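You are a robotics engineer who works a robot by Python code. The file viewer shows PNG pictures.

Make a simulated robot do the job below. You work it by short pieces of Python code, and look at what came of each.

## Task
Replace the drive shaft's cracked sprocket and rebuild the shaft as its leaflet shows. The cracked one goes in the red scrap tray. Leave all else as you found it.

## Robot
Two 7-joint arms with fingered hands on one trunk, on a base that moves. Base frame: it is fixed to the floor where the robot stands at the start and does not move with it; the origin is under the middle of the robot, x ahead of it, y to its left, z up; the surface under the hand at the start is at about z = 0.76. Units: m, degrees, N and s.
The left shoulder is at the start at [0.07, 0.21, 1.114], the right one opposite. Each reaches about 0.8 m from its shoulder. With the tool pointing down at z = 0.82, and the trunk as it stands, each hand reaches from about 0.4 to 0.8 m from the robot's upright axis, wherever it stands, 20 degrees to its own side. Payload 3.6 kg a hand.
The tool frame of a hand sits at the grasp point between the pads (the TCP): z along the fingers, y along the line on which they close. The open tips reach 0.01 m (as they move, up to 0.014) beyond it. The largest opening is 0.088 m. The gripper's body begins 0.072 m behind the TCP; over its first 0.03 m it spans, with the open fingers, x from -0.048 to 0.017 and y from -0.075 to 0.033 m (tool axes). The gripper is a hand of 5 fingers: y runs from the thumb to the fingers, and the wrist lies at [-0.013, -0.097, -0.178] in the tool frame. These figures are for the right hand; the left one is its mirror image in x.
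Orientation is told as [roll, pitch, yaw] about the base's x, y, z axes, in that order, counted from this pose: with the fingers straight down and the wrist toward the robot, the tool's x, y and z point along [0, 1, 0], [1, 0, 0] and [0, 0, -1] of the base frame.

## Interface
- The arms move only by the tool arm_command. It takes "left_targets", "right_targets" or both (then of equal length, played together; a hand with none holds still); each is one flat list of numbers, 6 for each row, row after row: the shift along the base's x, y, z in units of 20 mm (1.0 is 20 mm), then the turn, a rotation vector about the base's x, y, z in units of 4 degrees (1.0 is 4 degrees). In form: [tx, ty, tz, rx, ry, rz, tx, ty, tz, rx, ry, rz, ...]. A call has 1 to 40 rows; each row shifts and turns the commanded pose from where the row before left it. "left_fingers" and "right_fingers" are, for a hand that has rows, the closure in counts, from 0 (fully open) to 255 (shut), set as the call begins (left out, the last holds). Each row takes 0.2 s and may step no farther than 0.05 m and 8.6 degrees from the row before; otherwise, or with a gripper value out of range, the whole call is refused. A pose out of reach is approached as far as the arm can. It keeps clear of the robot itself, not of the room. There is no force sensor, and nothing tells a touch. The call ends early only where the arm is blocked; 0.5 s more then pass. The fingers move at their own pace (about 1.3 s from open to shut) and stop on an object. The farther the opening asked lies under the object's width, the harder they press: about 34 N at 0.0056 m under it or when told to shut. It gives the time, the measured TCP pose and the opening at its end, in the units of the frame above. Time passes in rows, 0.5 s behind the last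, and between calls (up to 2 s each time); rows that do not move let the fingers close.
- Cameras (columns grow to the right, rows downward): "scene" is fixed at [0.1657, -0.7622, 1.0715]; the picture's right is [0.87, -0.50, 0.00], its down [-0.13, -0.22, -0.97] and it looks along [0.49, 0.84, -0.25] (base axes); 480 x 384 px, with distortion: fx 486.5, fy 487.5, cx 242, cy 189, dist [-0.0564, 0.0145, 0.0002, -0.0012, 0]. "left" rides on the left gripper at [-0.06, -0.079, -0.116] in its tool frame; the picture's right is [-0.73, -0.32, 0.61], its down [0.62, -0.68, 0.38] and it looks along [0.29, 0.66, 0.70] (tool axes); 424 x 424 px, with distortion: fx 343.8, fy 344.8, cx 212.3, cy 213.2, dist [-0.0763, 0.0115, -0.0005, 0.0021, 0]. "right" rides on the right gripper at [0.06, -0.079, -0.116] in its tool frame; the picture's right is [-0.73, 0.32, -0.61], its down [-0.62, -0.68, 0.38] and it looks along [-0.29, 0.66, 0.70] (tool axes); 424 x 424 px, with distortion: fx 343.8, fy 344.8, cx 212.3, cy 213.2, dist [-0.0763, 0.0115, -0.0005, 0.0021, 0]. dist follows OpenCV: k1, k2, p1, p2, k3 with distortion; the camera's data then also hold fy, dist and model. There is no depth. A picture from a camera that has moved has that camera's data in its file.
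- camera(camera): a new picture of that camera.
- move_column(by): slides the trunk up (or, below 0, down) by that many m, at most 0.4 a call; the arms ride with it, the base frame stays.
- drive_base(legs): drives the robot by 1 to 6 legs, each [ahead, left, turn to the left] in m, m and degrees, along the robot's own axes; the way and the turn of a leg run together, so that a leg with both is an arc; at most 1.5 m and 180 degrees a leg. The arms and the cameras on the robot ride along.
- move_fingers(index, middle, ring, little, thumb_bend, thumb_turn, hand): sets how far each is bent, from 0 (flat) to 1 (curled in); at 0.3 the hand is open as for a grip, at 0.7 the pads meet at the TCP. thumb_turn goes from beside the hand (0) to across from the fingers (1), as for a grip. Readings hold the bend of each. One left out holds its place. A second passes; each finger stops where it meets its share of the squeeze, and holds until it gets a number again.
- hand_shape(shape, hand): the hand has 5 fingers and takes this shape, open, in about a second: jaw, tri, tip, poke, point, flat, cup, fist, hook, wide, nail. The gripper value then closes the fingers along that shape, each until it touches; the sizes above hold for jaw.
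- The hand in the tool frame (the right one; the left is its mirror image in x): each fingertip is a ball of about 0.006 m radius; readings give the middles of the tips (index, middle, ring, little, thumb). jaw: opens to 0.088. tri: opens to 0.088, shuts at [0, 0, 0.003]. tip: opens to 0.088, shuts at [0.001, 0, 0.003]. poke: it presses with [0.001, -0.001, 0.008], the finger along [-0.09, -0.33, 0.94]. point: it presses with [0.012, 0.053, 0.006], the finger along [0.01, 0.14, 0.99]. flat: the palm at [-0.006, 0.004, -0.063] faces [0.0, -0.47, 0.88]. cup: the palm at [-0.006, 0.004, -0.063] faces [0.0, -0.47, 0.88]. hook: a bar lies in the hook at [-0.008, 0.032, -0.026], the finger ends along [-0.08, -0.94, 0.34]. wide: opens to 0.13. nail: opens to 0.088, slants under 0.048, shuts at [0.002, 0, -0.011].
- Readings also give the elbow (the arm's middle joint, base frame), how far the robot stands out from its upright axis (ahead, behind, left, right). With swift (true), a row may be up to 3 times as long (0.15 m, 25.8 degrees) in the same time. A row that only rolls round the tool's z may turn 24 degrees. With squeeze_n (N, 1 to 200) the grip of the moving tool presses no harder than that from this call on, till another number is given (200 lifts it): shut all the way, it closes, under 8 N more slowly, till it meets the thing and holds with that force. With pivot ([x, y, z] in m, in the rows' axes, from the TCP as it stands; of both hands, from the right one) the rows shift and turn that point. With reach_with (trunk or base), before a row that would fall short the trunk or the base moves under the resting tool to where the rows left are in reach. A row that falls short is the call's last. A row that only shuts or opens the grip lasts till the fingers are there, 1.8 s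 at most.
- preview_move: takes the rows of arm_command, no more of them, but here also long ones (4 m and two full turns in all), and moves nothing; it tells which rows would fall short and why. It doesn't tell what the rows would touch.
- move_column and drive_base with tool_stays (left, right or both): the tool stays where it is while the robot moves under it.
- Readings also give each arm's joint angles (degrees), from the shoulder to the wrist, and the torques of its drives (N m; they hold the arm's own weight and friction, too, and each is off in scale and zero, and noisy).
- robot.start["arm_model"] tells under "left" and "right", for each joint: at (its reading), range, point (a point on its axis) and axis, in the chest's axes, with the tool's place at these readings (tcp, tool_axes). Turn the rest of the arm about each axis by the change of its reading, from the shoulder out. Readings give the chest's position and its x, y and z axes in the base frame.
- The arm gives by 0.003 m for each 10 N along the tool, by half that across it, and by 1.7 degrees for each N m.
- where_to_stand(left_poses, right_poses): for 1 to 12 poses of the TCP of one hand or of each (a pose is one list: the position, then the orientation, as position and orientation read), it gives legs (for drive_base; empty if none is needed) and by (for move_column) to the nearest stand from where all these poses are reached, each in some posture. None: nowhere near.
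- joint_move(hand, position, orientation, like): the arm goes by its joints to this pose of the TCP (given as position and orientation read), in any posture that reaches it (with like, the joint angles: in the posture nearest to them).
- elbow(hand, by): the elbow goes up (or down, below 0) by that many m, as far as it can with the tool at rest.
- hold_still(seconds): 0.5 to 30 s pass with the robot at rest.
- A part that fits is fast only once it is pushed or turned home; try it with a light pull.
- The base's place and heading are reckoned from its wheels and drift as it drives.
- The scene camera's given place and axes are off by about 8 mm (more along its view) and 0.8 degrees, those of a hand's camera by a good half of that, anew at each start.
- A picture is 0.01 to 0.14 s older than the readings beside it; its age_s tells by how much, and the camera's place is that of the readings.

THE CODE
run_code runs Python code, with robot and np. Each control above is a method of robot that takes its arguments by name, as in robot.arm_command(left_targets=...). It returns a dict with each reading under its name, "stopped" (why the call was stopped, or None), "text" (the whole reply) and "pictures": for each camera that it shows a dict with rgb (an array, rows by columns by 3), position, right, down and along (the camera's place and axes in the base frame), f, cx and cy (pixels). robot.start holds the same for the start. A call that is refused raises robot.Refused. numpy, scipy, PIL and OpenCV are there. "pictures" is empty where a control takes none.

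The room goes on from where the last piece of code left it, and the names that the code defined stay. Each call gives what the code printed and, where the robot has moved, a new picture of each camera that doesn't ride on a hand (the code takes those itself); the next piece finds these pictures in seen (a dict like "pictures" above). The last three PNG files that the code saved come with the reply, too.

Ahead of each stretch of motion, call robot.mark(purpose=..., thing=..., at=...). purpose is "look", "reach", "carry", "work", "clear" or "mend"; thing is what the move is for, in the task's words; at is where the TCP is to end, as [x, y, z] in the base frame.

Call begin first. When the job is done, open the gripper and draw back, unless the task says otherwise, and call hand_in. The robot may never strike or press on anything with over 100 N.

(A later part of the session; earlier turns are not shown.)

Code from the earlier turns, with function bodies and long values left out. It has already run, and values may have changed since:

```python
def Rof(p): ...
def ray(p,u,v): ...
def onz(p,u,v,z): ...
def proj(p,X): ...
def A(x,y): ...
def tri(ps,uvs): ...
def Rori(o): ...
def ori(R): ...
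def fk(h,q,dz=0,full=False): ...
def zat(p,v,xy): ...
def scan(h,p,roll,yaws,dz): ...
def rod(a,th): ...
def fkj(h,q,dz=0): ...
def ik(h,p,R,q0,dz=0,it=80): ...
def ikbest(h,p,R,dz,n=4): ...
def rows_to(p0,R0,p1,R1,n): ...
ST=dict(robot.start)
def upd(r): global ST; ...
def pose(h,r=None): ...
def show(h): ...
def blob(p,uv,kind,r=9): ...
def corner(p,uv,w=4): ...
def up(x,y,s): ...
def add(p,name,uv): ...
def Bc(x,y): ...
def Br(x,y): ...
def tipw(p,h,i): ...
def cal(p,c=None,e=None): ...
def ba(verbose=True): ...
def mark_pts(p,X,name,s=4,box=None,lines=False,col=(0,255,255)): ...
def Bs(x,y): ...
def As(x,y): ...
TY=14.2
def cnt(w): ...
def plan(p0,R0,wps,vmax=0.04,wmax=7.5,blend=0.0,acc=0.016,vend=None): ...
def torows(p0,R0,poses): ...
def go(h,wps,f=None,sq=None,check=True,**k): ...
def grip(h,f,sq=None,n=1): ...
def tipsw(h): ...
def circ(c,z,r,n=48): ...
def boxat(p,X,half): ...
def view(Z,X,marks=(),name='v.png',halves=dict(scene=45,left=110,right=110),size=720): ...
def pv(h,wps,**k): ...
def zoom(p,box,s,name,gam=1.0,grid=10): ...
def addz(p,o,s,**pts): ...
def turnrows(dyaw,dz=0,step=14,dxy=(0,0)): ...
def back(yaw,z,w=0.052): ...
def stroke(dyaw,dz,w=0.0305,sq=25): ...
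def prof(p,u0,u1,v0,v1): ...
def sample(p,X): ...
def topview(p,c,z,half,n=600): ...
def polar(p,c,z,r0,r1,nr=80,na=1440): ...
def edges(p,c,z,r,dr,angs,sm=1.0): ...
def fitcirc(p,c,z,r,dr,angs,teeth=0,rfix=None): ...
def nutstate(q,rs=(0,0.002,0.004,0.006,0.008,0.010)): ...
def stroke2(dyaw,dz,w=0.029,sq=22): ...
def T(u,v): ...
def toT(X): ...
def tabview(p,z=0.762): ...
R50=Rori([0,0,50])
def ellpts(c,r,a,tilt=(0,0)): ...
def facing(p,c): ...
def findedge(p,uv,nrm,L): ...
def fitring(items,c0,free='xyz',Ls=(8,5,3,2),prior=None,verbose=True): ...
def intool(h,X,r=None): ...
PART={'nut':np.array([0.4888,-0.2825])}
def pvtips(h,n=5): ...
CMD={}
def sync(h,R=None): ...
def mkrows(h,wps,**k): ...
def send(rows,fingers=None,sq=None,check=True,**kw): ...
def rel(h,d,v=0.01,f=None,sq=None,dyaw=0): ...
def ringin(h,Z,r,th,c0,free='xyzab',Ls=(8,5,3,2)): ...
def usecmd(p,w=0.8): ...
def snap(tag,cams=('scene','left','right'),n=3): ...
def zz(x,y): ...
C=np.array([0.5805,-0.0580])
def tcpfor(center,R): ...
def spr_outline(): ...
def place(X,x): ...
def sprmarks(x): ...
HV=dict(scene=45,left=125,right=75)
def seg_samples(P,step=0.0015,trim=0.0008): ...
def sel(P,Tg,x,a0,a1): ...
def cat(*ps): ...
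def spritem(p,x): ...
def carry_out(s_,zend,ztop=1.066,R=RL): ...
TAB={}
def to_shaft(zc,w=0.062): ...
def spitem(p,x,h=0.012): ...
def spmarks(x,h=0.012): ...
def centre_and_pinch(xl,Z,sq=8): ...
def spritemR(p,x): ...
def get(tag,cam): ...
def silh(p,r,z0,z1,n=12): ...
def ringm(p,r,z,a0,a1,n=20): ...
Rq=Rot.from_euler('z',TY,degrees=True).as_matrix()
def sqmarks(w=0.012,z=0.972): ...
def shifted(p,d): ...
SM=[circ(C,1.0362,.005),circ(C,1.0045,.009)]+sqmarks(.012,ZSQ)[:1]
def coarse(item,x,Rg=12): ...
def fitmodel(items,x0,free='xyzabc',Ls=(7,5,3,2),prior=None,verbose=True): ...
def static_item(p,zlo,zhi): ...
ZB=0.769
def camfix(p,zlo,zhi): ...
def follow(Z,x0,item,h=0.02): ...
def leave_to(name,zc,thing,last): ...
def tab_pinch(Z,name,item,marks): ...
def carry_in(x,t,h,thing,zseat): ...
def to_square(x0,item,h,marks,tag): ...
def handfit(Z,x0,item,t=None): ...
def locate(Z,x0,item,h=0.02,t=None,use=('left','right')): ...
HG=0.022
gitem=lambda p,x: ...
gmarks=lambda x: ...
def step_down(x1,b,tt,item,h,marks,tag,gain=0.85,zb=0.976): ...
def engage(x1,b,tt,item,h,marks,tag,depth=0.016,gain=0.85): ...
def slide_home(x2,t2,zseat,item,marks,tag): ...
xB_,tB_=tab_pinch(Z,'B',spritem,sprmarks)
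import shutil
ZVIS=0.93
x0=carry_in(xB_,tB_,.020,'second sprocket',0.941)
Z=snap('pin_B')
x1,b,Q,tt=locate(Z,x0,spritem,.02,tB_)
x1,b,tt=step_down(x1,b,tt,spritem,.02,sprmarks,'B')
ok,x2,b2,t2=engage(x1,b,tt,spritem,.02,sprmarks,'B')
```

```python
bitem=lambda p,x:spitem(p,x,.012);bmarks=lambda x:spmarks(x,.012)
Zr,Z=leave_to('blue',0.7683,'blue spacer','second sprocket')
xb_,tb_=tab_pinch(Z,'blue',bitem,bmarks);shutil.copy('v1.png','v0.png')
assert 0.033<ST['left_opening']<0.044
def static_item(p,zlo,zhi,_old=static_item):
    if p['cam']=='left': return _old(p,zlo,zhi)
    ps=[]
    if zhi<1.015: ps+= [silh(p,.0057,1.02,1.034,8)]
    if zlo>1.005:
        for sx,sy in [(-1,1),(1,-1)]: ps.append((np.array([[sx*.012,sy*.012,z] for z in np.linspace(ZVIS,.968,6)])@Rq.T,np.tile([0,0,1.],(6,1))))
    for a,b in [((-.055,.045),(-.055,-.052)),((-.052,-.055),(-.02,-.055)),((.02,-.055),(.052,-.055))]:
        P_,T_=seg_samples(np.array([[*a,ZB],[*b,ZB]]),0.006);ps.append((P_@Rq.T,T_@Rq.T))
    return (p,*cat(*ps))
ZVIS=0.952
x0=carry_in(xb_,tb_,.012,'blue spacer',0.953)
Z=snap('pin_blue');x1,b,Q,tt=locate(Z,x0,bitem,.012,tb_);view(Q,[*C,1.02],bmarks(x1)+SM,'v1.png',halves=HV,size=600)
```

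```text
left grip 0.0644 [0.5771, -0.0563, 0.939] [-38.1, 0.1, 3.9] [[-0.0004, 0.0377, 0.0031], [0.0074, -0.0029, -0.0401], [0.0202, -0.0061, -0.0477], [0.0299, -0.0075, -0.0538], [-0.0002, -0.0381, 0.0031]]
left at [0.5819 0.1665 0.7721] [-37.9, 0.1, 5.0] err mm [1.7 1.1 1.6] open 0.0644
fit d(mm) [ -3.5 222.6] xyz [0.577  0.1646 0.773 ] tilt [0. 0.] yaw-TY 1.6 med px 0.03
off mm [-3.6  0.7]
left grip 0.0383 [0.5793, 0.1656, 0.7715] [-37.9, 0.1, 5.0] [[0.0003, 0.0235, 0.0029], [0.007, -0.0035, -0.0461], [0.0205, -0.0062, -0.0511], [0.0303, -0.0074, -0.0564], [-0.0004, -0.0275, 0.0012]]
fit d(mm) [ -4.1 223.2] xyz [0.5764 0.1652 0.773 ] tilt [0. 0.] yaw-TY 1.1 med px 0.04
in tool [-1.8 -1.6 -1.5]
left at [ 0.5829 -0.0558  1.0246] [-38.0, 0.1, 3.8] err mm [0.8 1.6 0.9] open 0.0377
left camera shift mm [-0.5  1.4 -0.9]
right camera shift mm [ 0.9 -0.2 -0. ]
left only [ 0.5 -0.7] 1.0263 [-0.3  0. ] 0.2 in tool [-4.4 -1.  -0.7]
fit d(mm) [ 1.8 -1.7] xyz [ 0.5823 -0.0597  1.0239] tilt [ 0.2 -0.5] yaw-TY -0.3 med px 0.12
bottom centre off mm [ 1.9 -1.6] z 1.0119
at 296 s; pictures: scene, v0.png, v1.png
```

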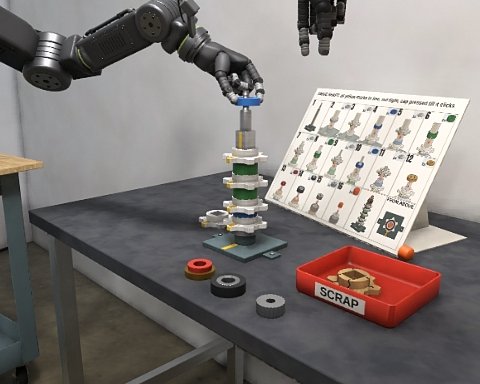

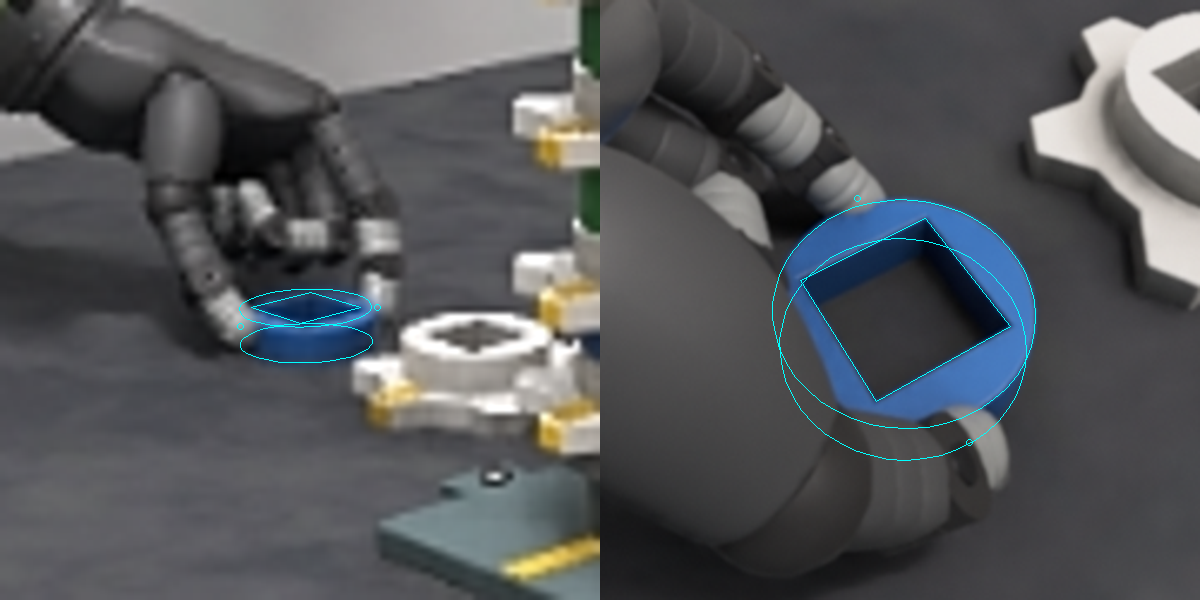

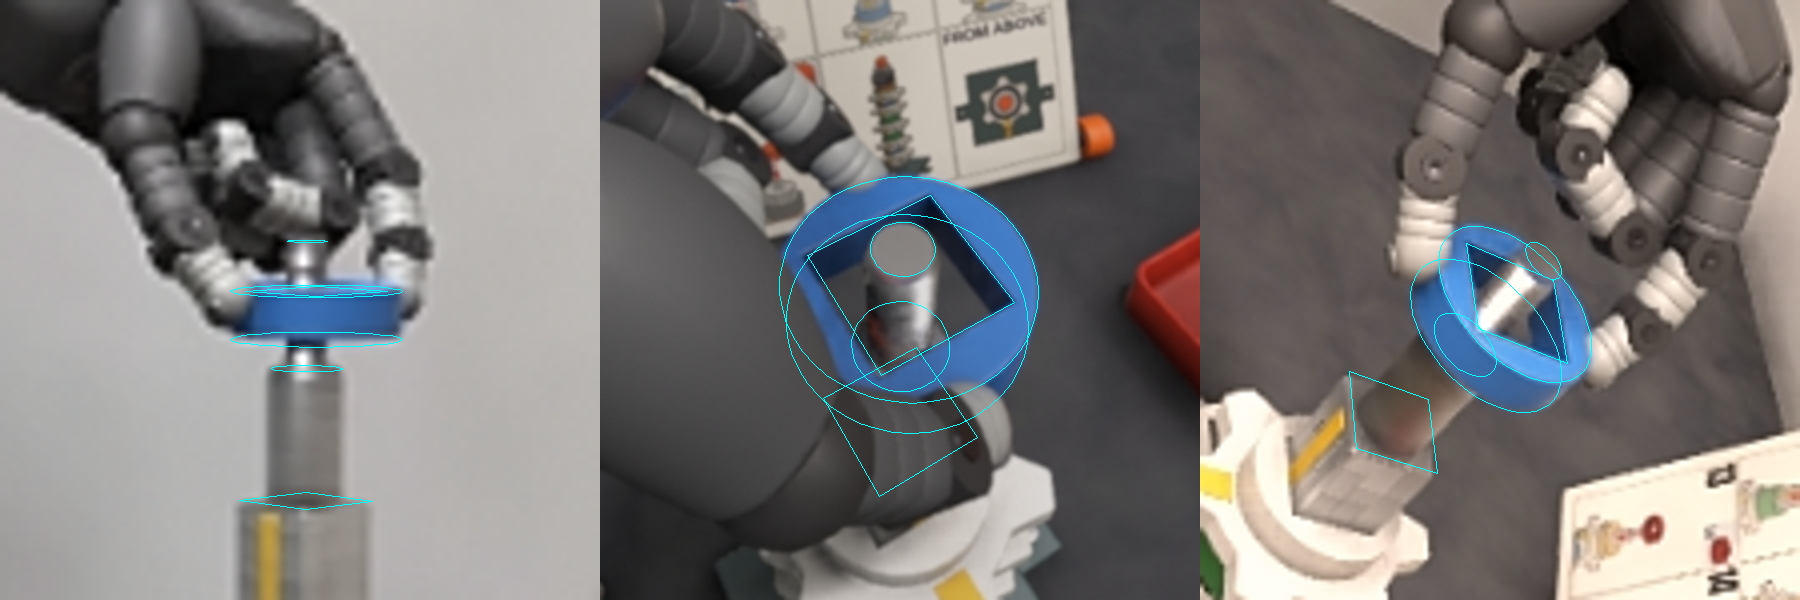

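```python
xb1=x1.copy();bb=b.copy();xb1[:2]+=[0.0007,0.0011];bb[:2]+=[0.0007,0.0011]
x1,b,tt=step_down(xb1,bb,tt,bitem,.012,bmarks,'blue');shutil.copy('v1.png','v0.png')
assert np.linalg.norm(b[:2]-C)<0.0026 and abs(b[2]-0.976)<0.003
ok,x2,b2,t2=engage(x1,b,tt,bitem,.012,bmarks,'blue',depth=0.013)
if ok: slide_home(x2,t2,0.9525,bitem,bmarks,'blue')
```

```text
left at [ 0.5818 -0.0572  0.9896] [-38.0, 0.1, 3.7] err mm [ 1.8 -0.3  1.8] open 0.0377
left camera shift mm [ 2.9 -2.1  0.7]
right camera shift mm [ 0.9 -0.2 -0. ]
left only [-0.2 -0.5] 0.9904 [-0.8 -0.9] -0.2 in tool [-0.3 -2.8 -1.7]
fit d(mm) [ 0.4 -0.9] xyz [ 0.5809 -0.0589  0.989 ] tilt [-1.3 -1. ] yaw-TY -0.9 med px 0.16
bottom centre off mm [ 0.6 -1.2] z 0.9771
left camera shift mm [ 0.7 -0.8  0.6]
right camera shift mm [ 0.9 -0.   0. ]
left only [-0.9  0.3] 0.9773 [ 0.6 -2. ] 1.8 in tool [-1.5 -0.7 -0.7]
fit d(mm) [-0.3 -0.2] xyz [ 0.5802 -0.0582  0.976 ] tilt [ 0.6 -2.2] yaw-TY 0.9 med px 0.18
bottom centre off mm [ 0.1 -0.1] z 0.964
ok True lag mm -0.1
left at [ 0.5811 -0.0565  0.9531] [-38.0, 0.1, 3.8] err mm [ 1.3 -0.7  2.1] open 0.0375
top z 0.9526 tilt [-2.8 -3.1] in tool [-1.3 -1.2 -0.4]
at 301 s; pictures: scene, v0.png, v1.png, v2.png
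```

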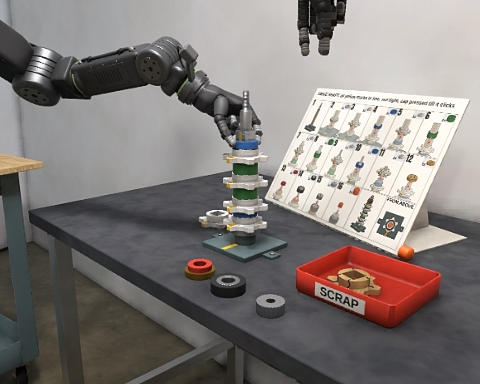

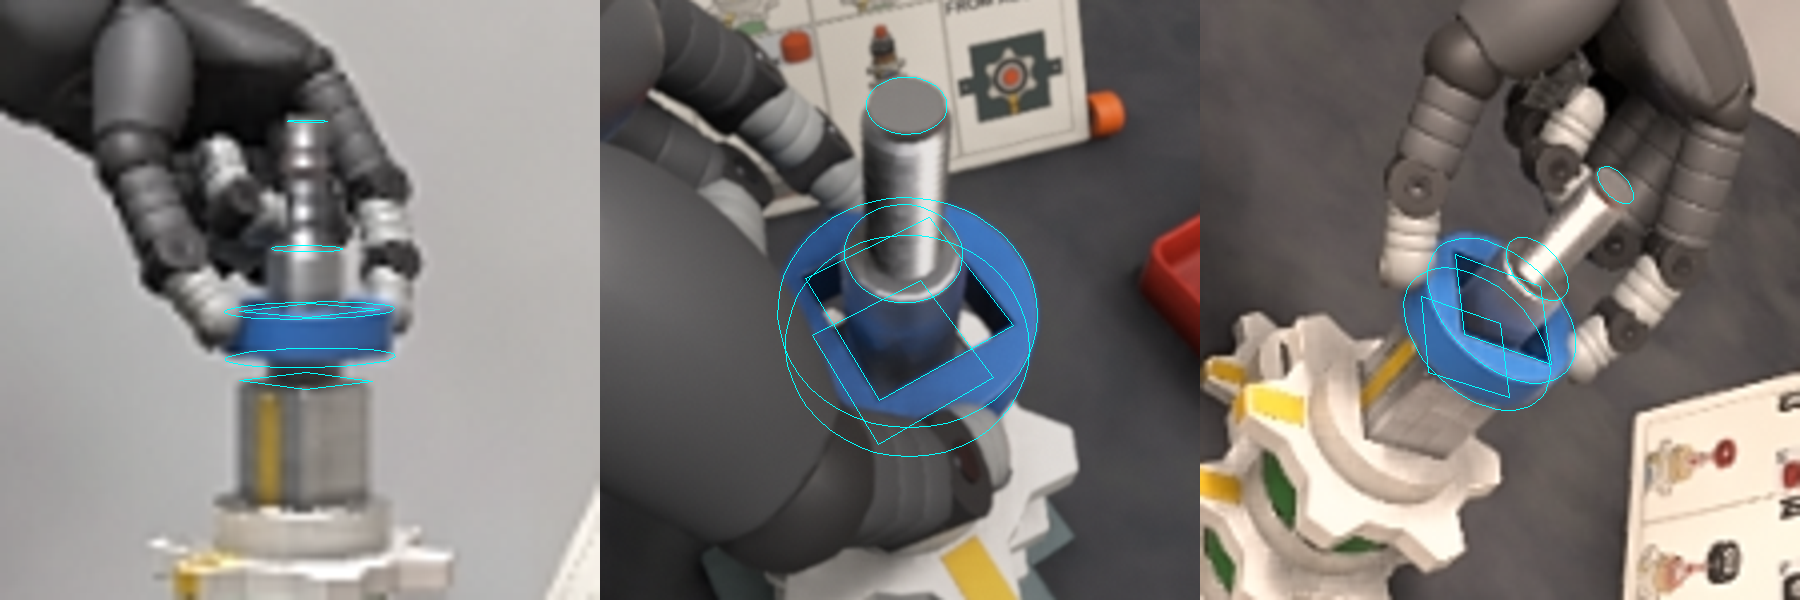

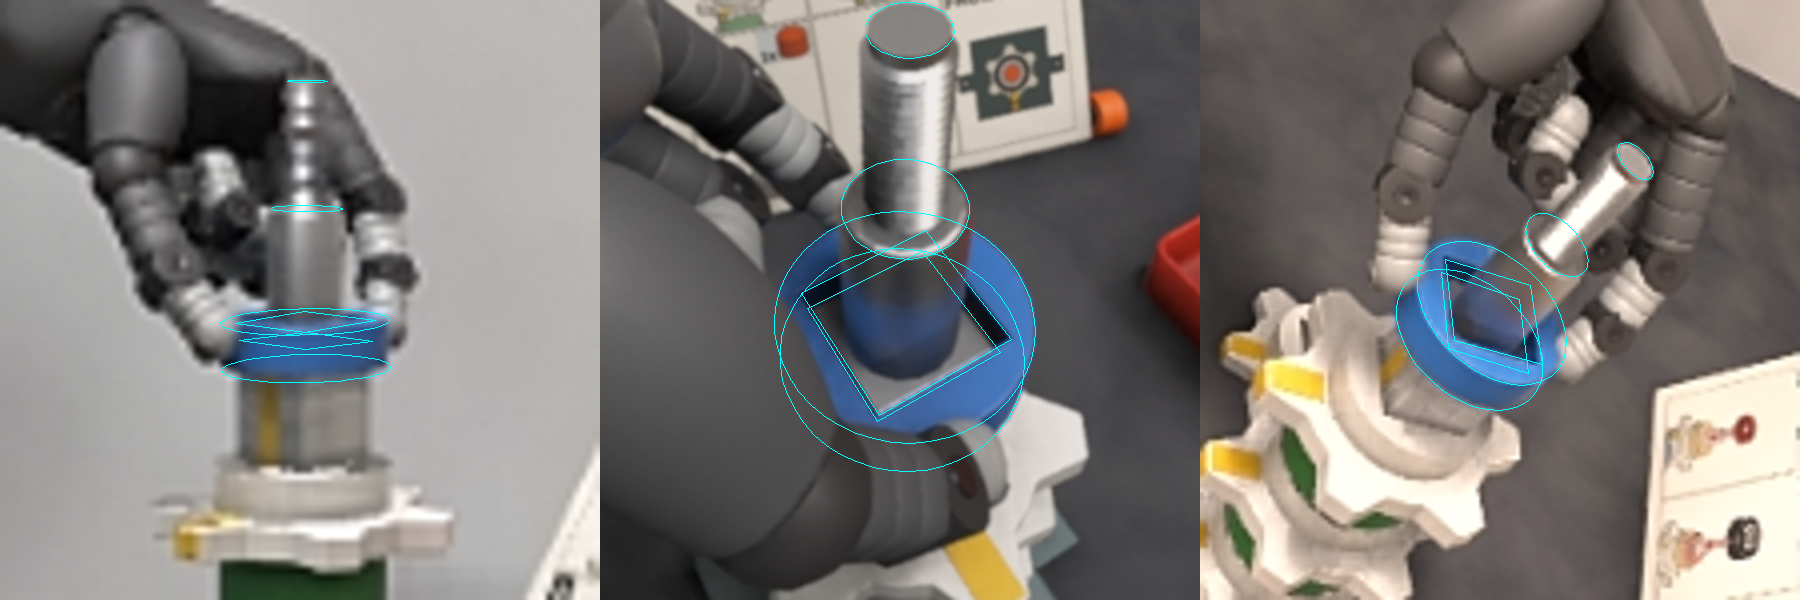

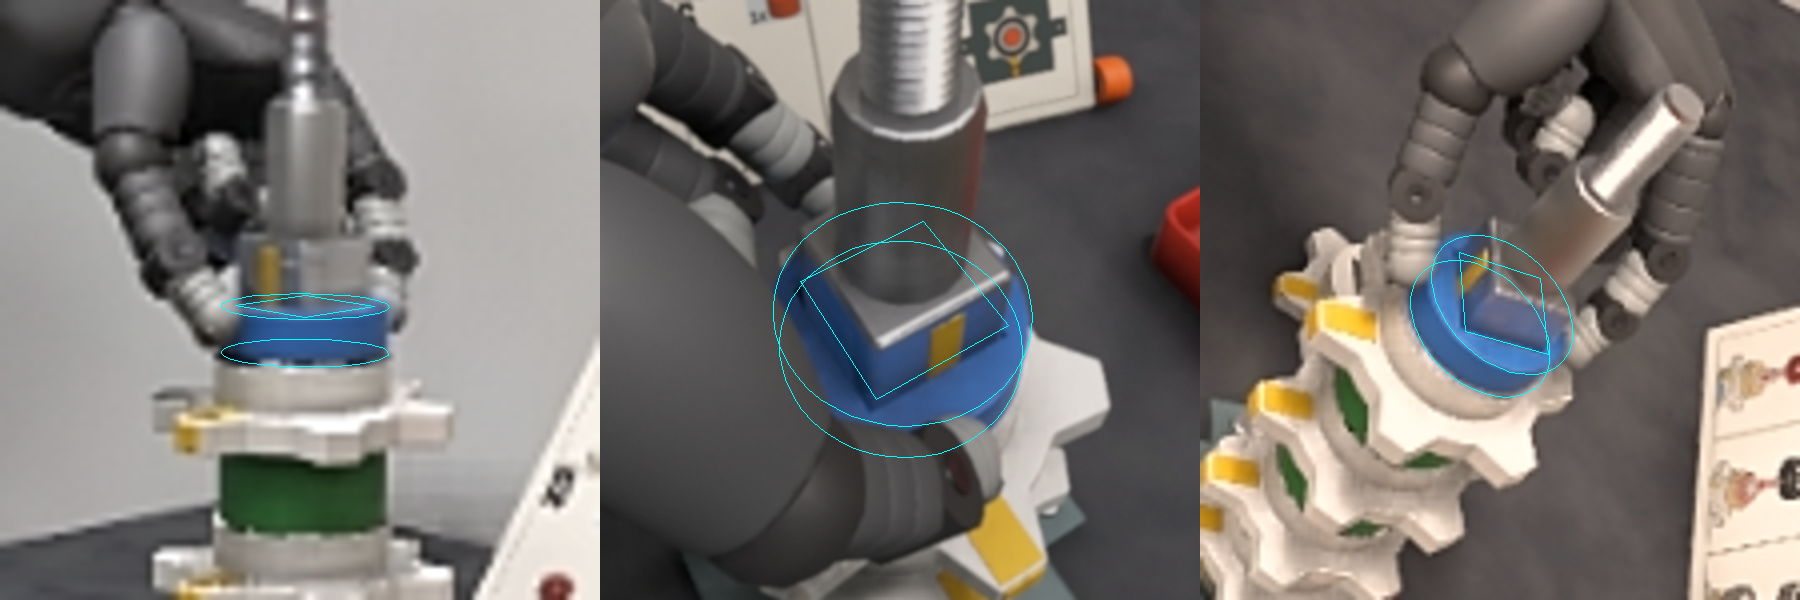

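```python
TAB['A']['x'][:2]=[0.5995,0.0875]
Zr,Z=leave_to('A',0.7765,'top sprocket','blue spacer')
xA_,tA_=tab_pinch(Z,'A',spritem,sprmarks);shutil.copy('v1.png','v0.png')
assert 0.035<ST['left_opening']<0.044
ZVIS=0.958
x0=carry_in(xA_,tA_,.020,'top sprocket',0.973)
Z=snap('pin_A');x1,b,Q,tt=locate(Z,x0,spritem,.02,tA_);view(Q,[*C,1.02],sprmarks(x1)+SM,'v1.png',halves=HV,size=600)
```

```text
left grip 0.0639 [0.5809, -0.0563, 0.9532] [-38.0, 0.1, 3.8] [[0.0003, 0.0365, 0.0035], [0.0073, -0.0031, -0.0399], [0.0206, -0.006, -0.047], [0.0299, -0.0075, -0.0526], [-0.0003, -0.0382, 0.0017]]
left at [0.5995 0.0907 0.7802] [-37.9, 0.0, 4.9] err mm [0.2 1.5 1.5] open 0.0637
fit d(mm) [ 19.4 145.1] xyz [0.5999 0.0871 0.781 ] tilt [0. 0.] yaw-TY 1.0 med px 0.22
off mm [ 0.4 -0.7]
left grip 0.04 [0.5994, 0.0904, 0.78] [-37.9, 0.0, 4.9] [[-0.0001, 0.0265, 0.0023], [0.0076, -0.0037, -0.0473], [0.0204, -0.0063, -0.0523], [0.03, -0.0077, -0.0571], [-0.0007, -0.0268, 0.0019]]
fit d(mm) [ 19.2 145.6] xyz [0.5997 0.0876 0.781 ] tilt [0. 0.] yaw-TY 1.0 med px 0.13
in tool [-2.7  0.2 -0.5]
left at [ 0.5824 -0.0566  1.0343] [-37.9, 0.2, 4.2] err mm [ 2.2 -0.4  2.3] open 0.04
left camera shift mm [-1.7 -0.5 -1.1]
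right camera shift mm [ 0.9 -0.1 -0. ]
left only [0.3 0.7] 1.0346 [ 0.6 -0.3] 0.5 in tool [-1.   0.1 -1. ]
fit d(mm) [1.3 0.2] xyz [ 0.5818 -0.0578  1.0325] tilt [-0.3  0.1] yaw-TY 0.4 med px 0.13
bottom centre off mm [1.3 0.1] z 1.0125
at 314 s; pictures: scene, v0.png, v1.png
```

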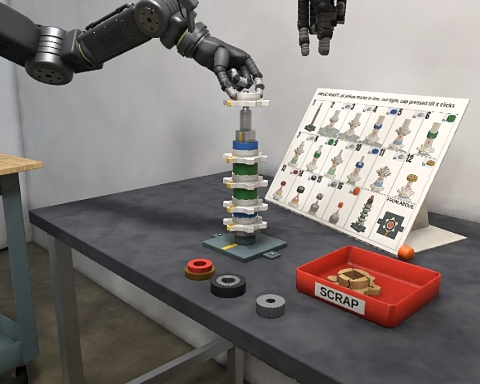

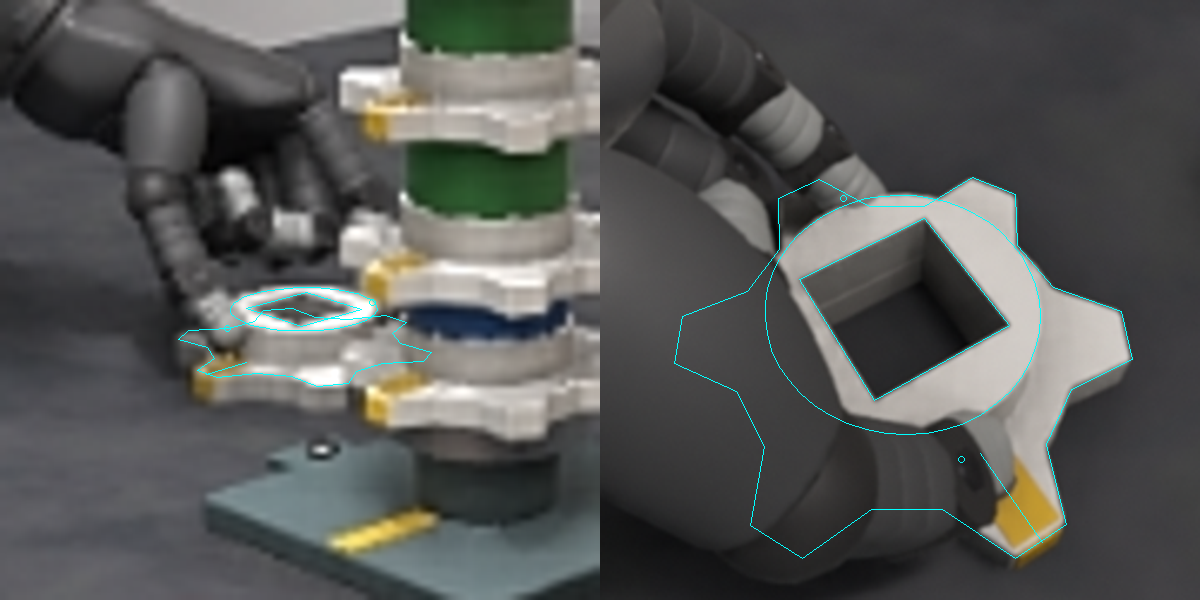

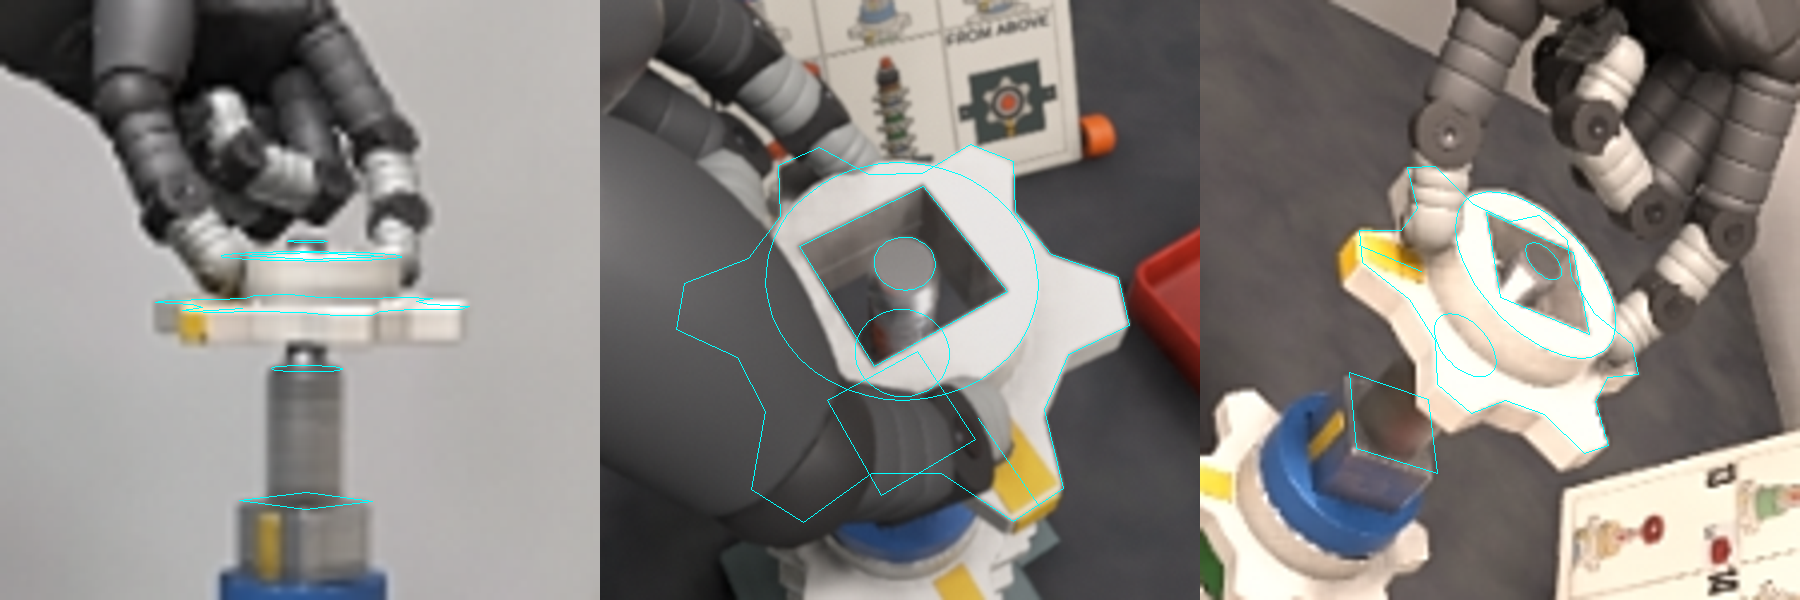

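```python
xb1=x1.copy();bb=b.copy();xb1[:2]+=[0.0003,0.0005];bb[:2]+=[0.0003,0.0005]
x1,b,tt=step_down(xb1,bb,tt,spritem,.02,sprmarks,'A');shutil.copy('v1.png','v0.png')
assert np.linalg.norm(b[:2]-C)<0.0026 and abs(b[2]-0.976)<0.003
ok,x2,b2,t2=engage(x1,b,tt,spritem,.02,sprmarks,'A',depth=0.014)
if ok: slide_home(x2,t2,0.9725,spritem,sprmarks,'A')
```

```text
left at [ 0.5797 -0.056   0.998 ] [-37.9, 0.2, 4.2] err mm [0.9 0.7 2.5] open 0.04
left camera shift mm [0.8 0.6 0.4]
right camera shift mm [ 0.8 -0.1  0. ]
left only [-0.4 -0.1] 0.9973 [0.1 0.6] 0.4 in tool [-2.2  0.2  0.5]
fit d(mm) [-0.5 -0. ] xyz [ 0.58   -0.058   0.9973] tilt [0.  0.6] yaw-TY 0.4 med px 0.15
bottom centre off mm [-0.7 -0. ] z 0.9773
left camera shift mm [ 1.6 -0.5 -0.3]
right camera shift mm [ 1.1 -0.1 -0. ]
left only [ 0.6 -0.1] 0.9833 [0.1 0.6] 0.9 in tool [-1.8 -0.2 -0.8]
fit d(mm) [ 0.5 -0.1] xyz [ 0.581  -0.0581  0.9835] tilt [0.2 0.6] yaw-TY 0.9 med px 0.12
bottom centre off mm [ 0.2 -0. ] z 0.9635
ok True lag mm 0.2
left at [ 0.5798 -0.0571  0.9705] [-37.9, 0.2, 4.2] err mm [ 0.8 -0.5  0.3] open 0.0403
top z 0.9727 tilt [ 0.7 -0.6] in tool [-2.3  1.5 -1.3]
at 318 s; pictures: scene, v0.png, v1.png, v2.png
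```

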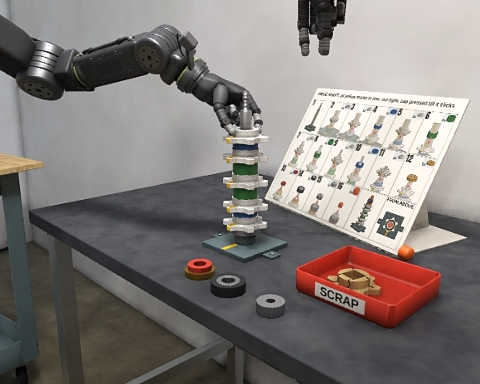

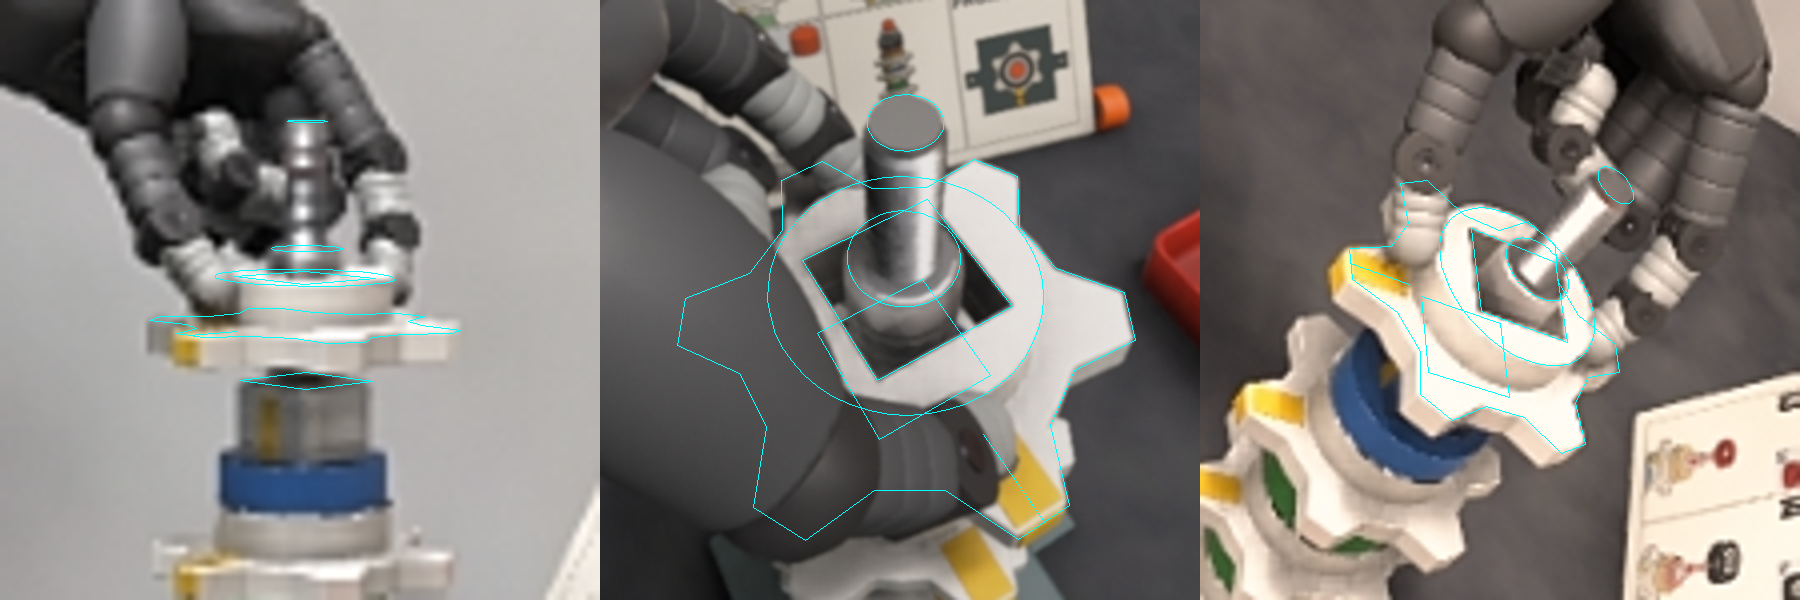

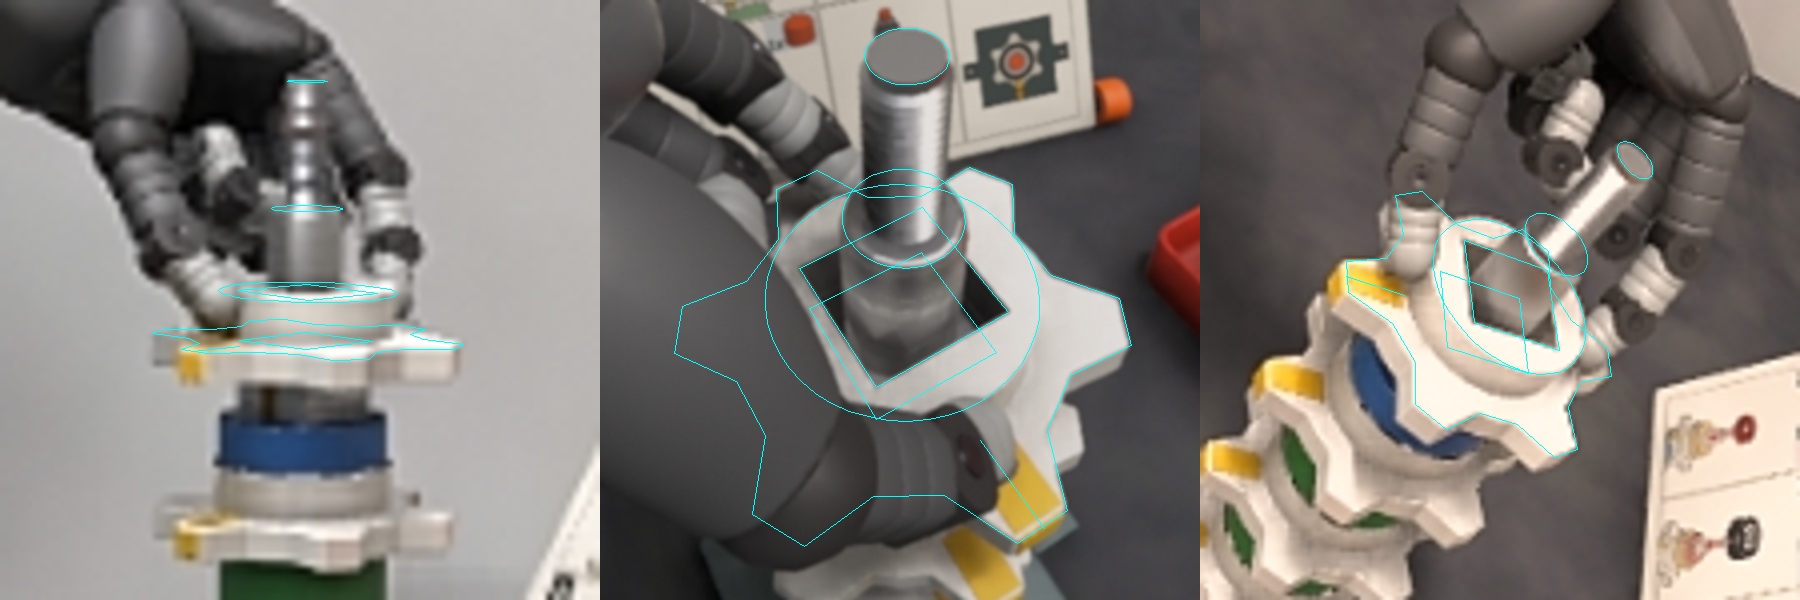

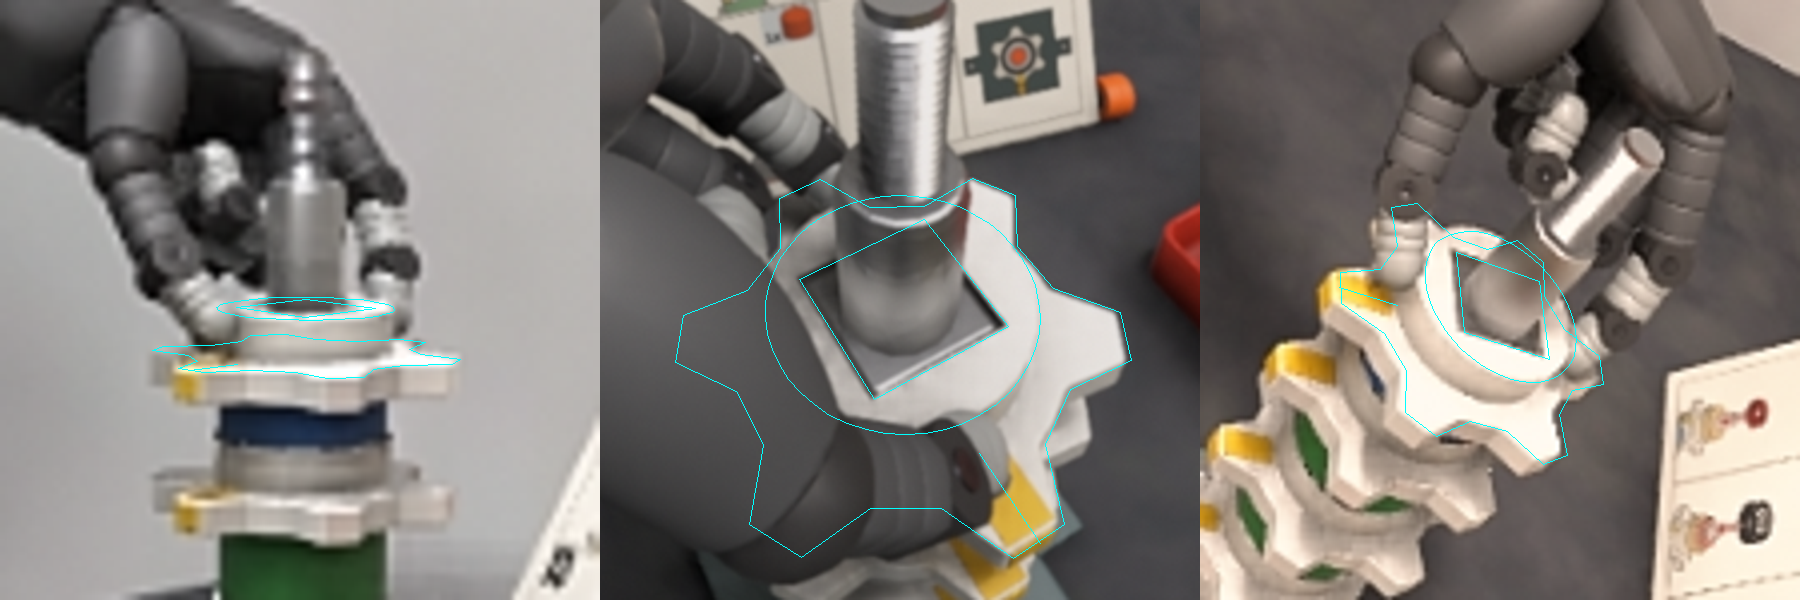

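```python
robot.mark(purpose='clear',thing='top sprocket',at=[0.47,0.22,1.08])
grip('left',cnt(0.062))
upd(robot.hand_shape(shape='tri',hand='right'))
s_=PART['brass']
robot.mark(purpose='reach',thing='brass washer with the red washer on it',at=[*s_,0.7708])
p,R=CMD['left']
rl=mkrows('left',[(p-R[:,2]*0.06,R,0.02),([0.47,0.22,1.08],Rori([-38,0,-20]))],blend=0.03)
rr=mkrows('right',[([*(s_+[0.005,-0.03]),0.93],R50),([*s_,0.82],R50),([*s_,0.7712],R50,0.012)],blend=0.03)
send({'left':rl,'right':rr},{'right':cnt(0.06)});show('right')
Z=snap('atbrass2',('scene','right'))
def brassfit(p,c,free='xy',Ls=(7,5,3,2)): return fitring([(p,0,.0235,-110,30),(p,-.010,.0235,-70,30),(p,.0078,.0185,-170,30)],c,free=free,Ls=Ls)
x=brassfit(Z['right'],[*s_,0.772]);print(intool('right',x[:3],Z['right']['st'])*1000)
view(Z,[*s_,0.77],[circ(x,x[2],.0235),circ(x,x[2]-.01,.0235),circ(x,x[2]+.0078,.0185)],'v1.png')
mark_pts(Z['scene'],[],'a.png',7,(205,80,290,260))
```

```text
left grip 0.0619 [0.5793, -0.0572, 0.9701] [-37.9, 0.2, 4.2] [[0.0001, 0.0373, 0.0037], [0.0072, -0.0041, -0.0407], [0.0209, -0.0061, -0.0479], [0.0308, -0.0072, -0.0541], [0.0002, -0.0375, 0.0019]]
right [0.458, -0.1256, 0.772] [0.2, 0.1, 50.1] open 0.0615 q [60.7, 46.3, -104.6, 98.2, 43.2, -24.2, 26.6] tq [10.81, 1.7, 4.47, 1.47, 0.0, 0.53, -0.03]
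  bend [0.42, 0.42, 0.95, 0.96, 0.42, 0.99] tips [[0.0071, 0.0362, 0.0032], [-0.0079, 0.0358, 0.0027], [-0.0209, -0.0061, -0.0458], [-0.0296, -0.0076, -0.0516], [-0.0002, -0.0372, 0.0031]] chest [0.0044, 0.0, 1.2301]
ring [ 0.4583 -0.1269  0.772 ] tilt [0. 0.] dr 0.0 med px 0.19
[-0.4904 -0.8511 -0.6402]
at 325 s; pictures: scene, v1.png, a.png
```

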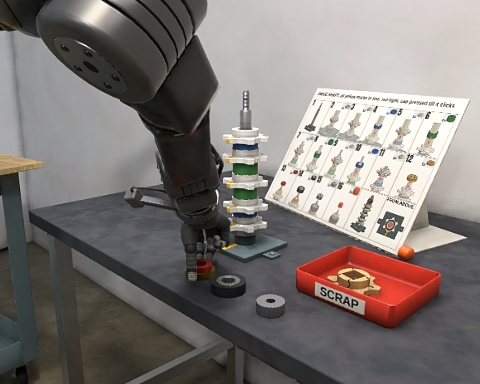

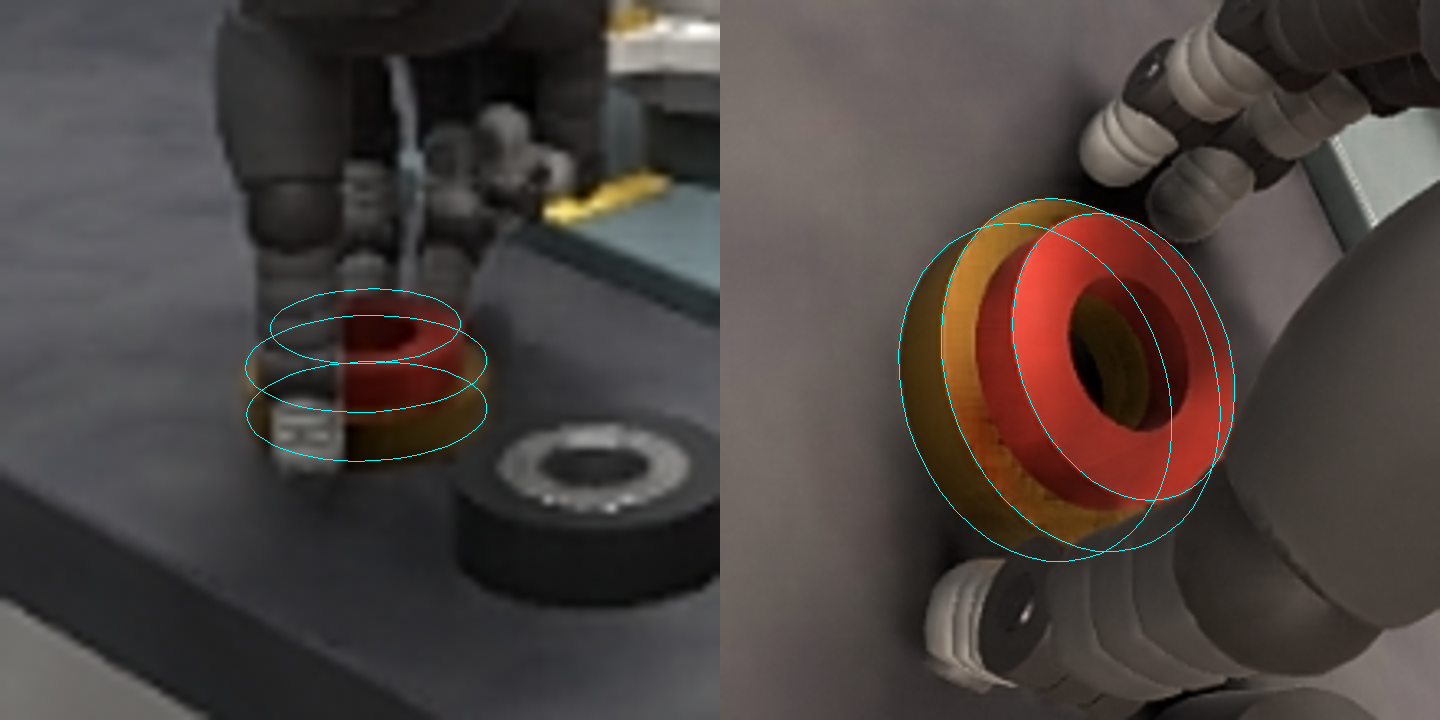

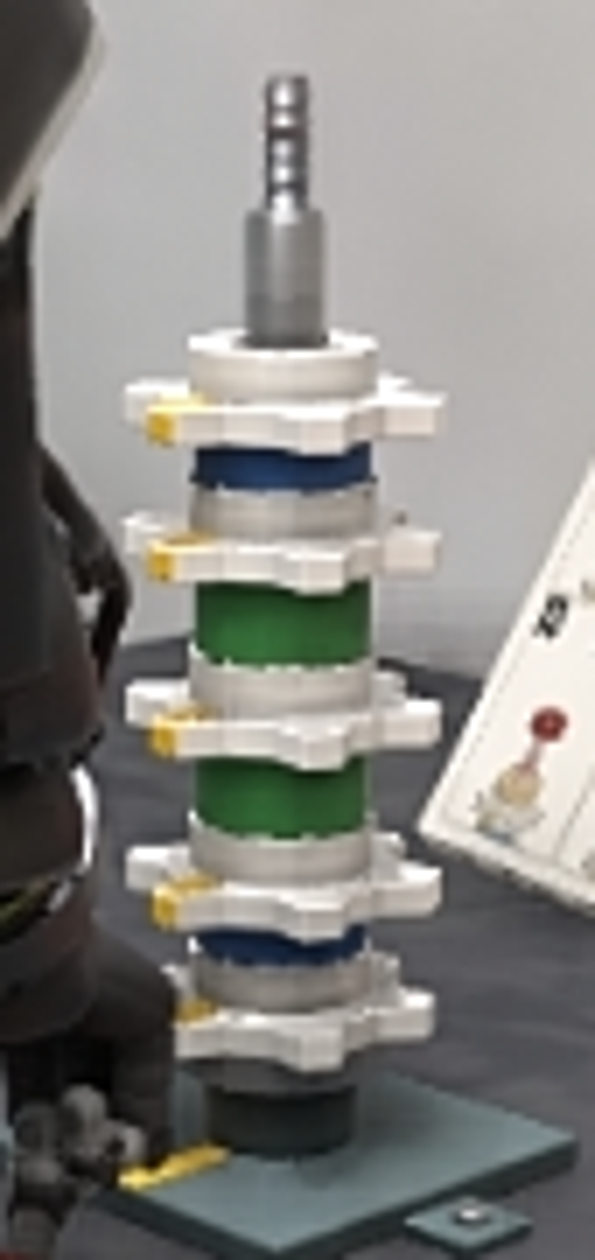

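```python
send({'right':np.array([[0.0,-0.025,-0.05,0,0,0],[0]*6,[0]*6])},{'right':255},sq=10);show('right')
robot.mark(purpose='carry',thing='brass washer with the red washer on it',at=[*C,0.982])
rel('right',[0,0,0.02],v=0.01)
Z=snap('brassup2',('right',));p,R=pose('right',Z['right']['st'])
x=brassfit(Z['right'],p+[0,0,0.001],free='xyz');tb=intool('right',x[:3],Z['right']['st']);print(tb*1000,ST['right_opening'])
view(Z,x[:3],[circ(x,x[2],.0235),circ(x,x[2]-.01,.0235),circ(x,x[2]+.0078,.0185)],'v0.png')
assert ST['right_opening']>0.036 and abs(tb[2]+0.001)<0.0035
R10=Rori([0,0,10]);over=np.array([*C,1.058])-R10@tb;low=np.array([*C,1.024])-R10@tb;p=CMD['right'][0]
go('right',[([*p[:2],0.84],R50,0.025),([*(p[:2]+(C-p[:2])*0.12),1.04],Rori([0,0,30])),([*(p[:2]+(C-p[:2])*0.55),over[2]+0.004],Rori([0,0,16])),(over,R10,0.02),(low,R10,0.012)],blend=0.02,vmax=0.035,wmax=5,acc=0.010);show('right')
Z=snap('pin_brass');p,R=pose('right',Z['right']['st'])
x=brassfit(Z['right'],p+R@tb,free='xyz');print(intool('right',x[:3],Z['right']['st'])*1000)
view(Z,[*C,1.02],[circ(x,x[2],.0235),circ(x,x[2]-.01,.0235),circ(x,x[2]+.0078,.0185)]+SM[:2],'v1.png',halves=dict(scene=35,left=70,right=100),size=600)
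```

```text
right [0.459, -0.1261, 0.7719] [0.1, 0.3, 50.1] open 0.0413 q [60.8, 46.3, -104.8, 97.8, 43.5, -23.9, 26.3] tq [10.17, 2.73, 4.74, 1.75, -0.17, 0.41, 0.03]
  bend [0.52, 0.53, 0.95, 0.96, 0.51, 1.0] tips [[0.0066, 0.0258, 0.0041], [-0.0071, 0.0251, 0.0034], [-0.0211, -0.0058, -0.0473], [-0.0296, -0.0076, -0.0516], [0.0, -0.0288, 0.0038]] chest [0.0044, 0.0001, 1.2301]
right at [ 0.4592 -0.127   0.7894] [0.1, 0.3, 50.1] err mm [ 0.6 -0.4 -0.8] open 0.0378
ring [ 0.4578 -0.1289  0.793 ] tilt [0. 0.] dr 0.0 med px 0.01
[-0.7486 -2.3467 -2.9344] 0.0378
right at [ 0.584  -0.0557  1.0219] [-0.2, 0.3, 10.3] err mm [1.3 1.2 0.8] open 0.0368
right [0.584, -0.0557, 1.0219] [-0.2, 0.3, 10.3] open 0.0368 q [87.3, 30.8, -91.9, 97.9, 54.5, -68.5, 64.0] tq [14.09, 0.39, 6.53, -0.04, -0.56, 0.38, 0.03]
  bend [0.54, 0.54, 1.0, 1.0, 0.52, 1.0] tips [[0.0082, 0.0233, 0.0037], [-0.0067, 0.0233, 0.0035], [-0.0209, -0.0043, -0.0552], [-0.0304, -0.0039, -0.0591], [0.0002, -0.0271, 0.0035]] chest [0.0038, 0.001, 1.2304]
ring [ 0.5808 -0.0569  1.021 ] tilt [0. 0.] dr 0.0 med px 0.18
[ 0.157  -2.1339  0.2454]
at 332 s; pictures: scene, v0.png, v1.png
```

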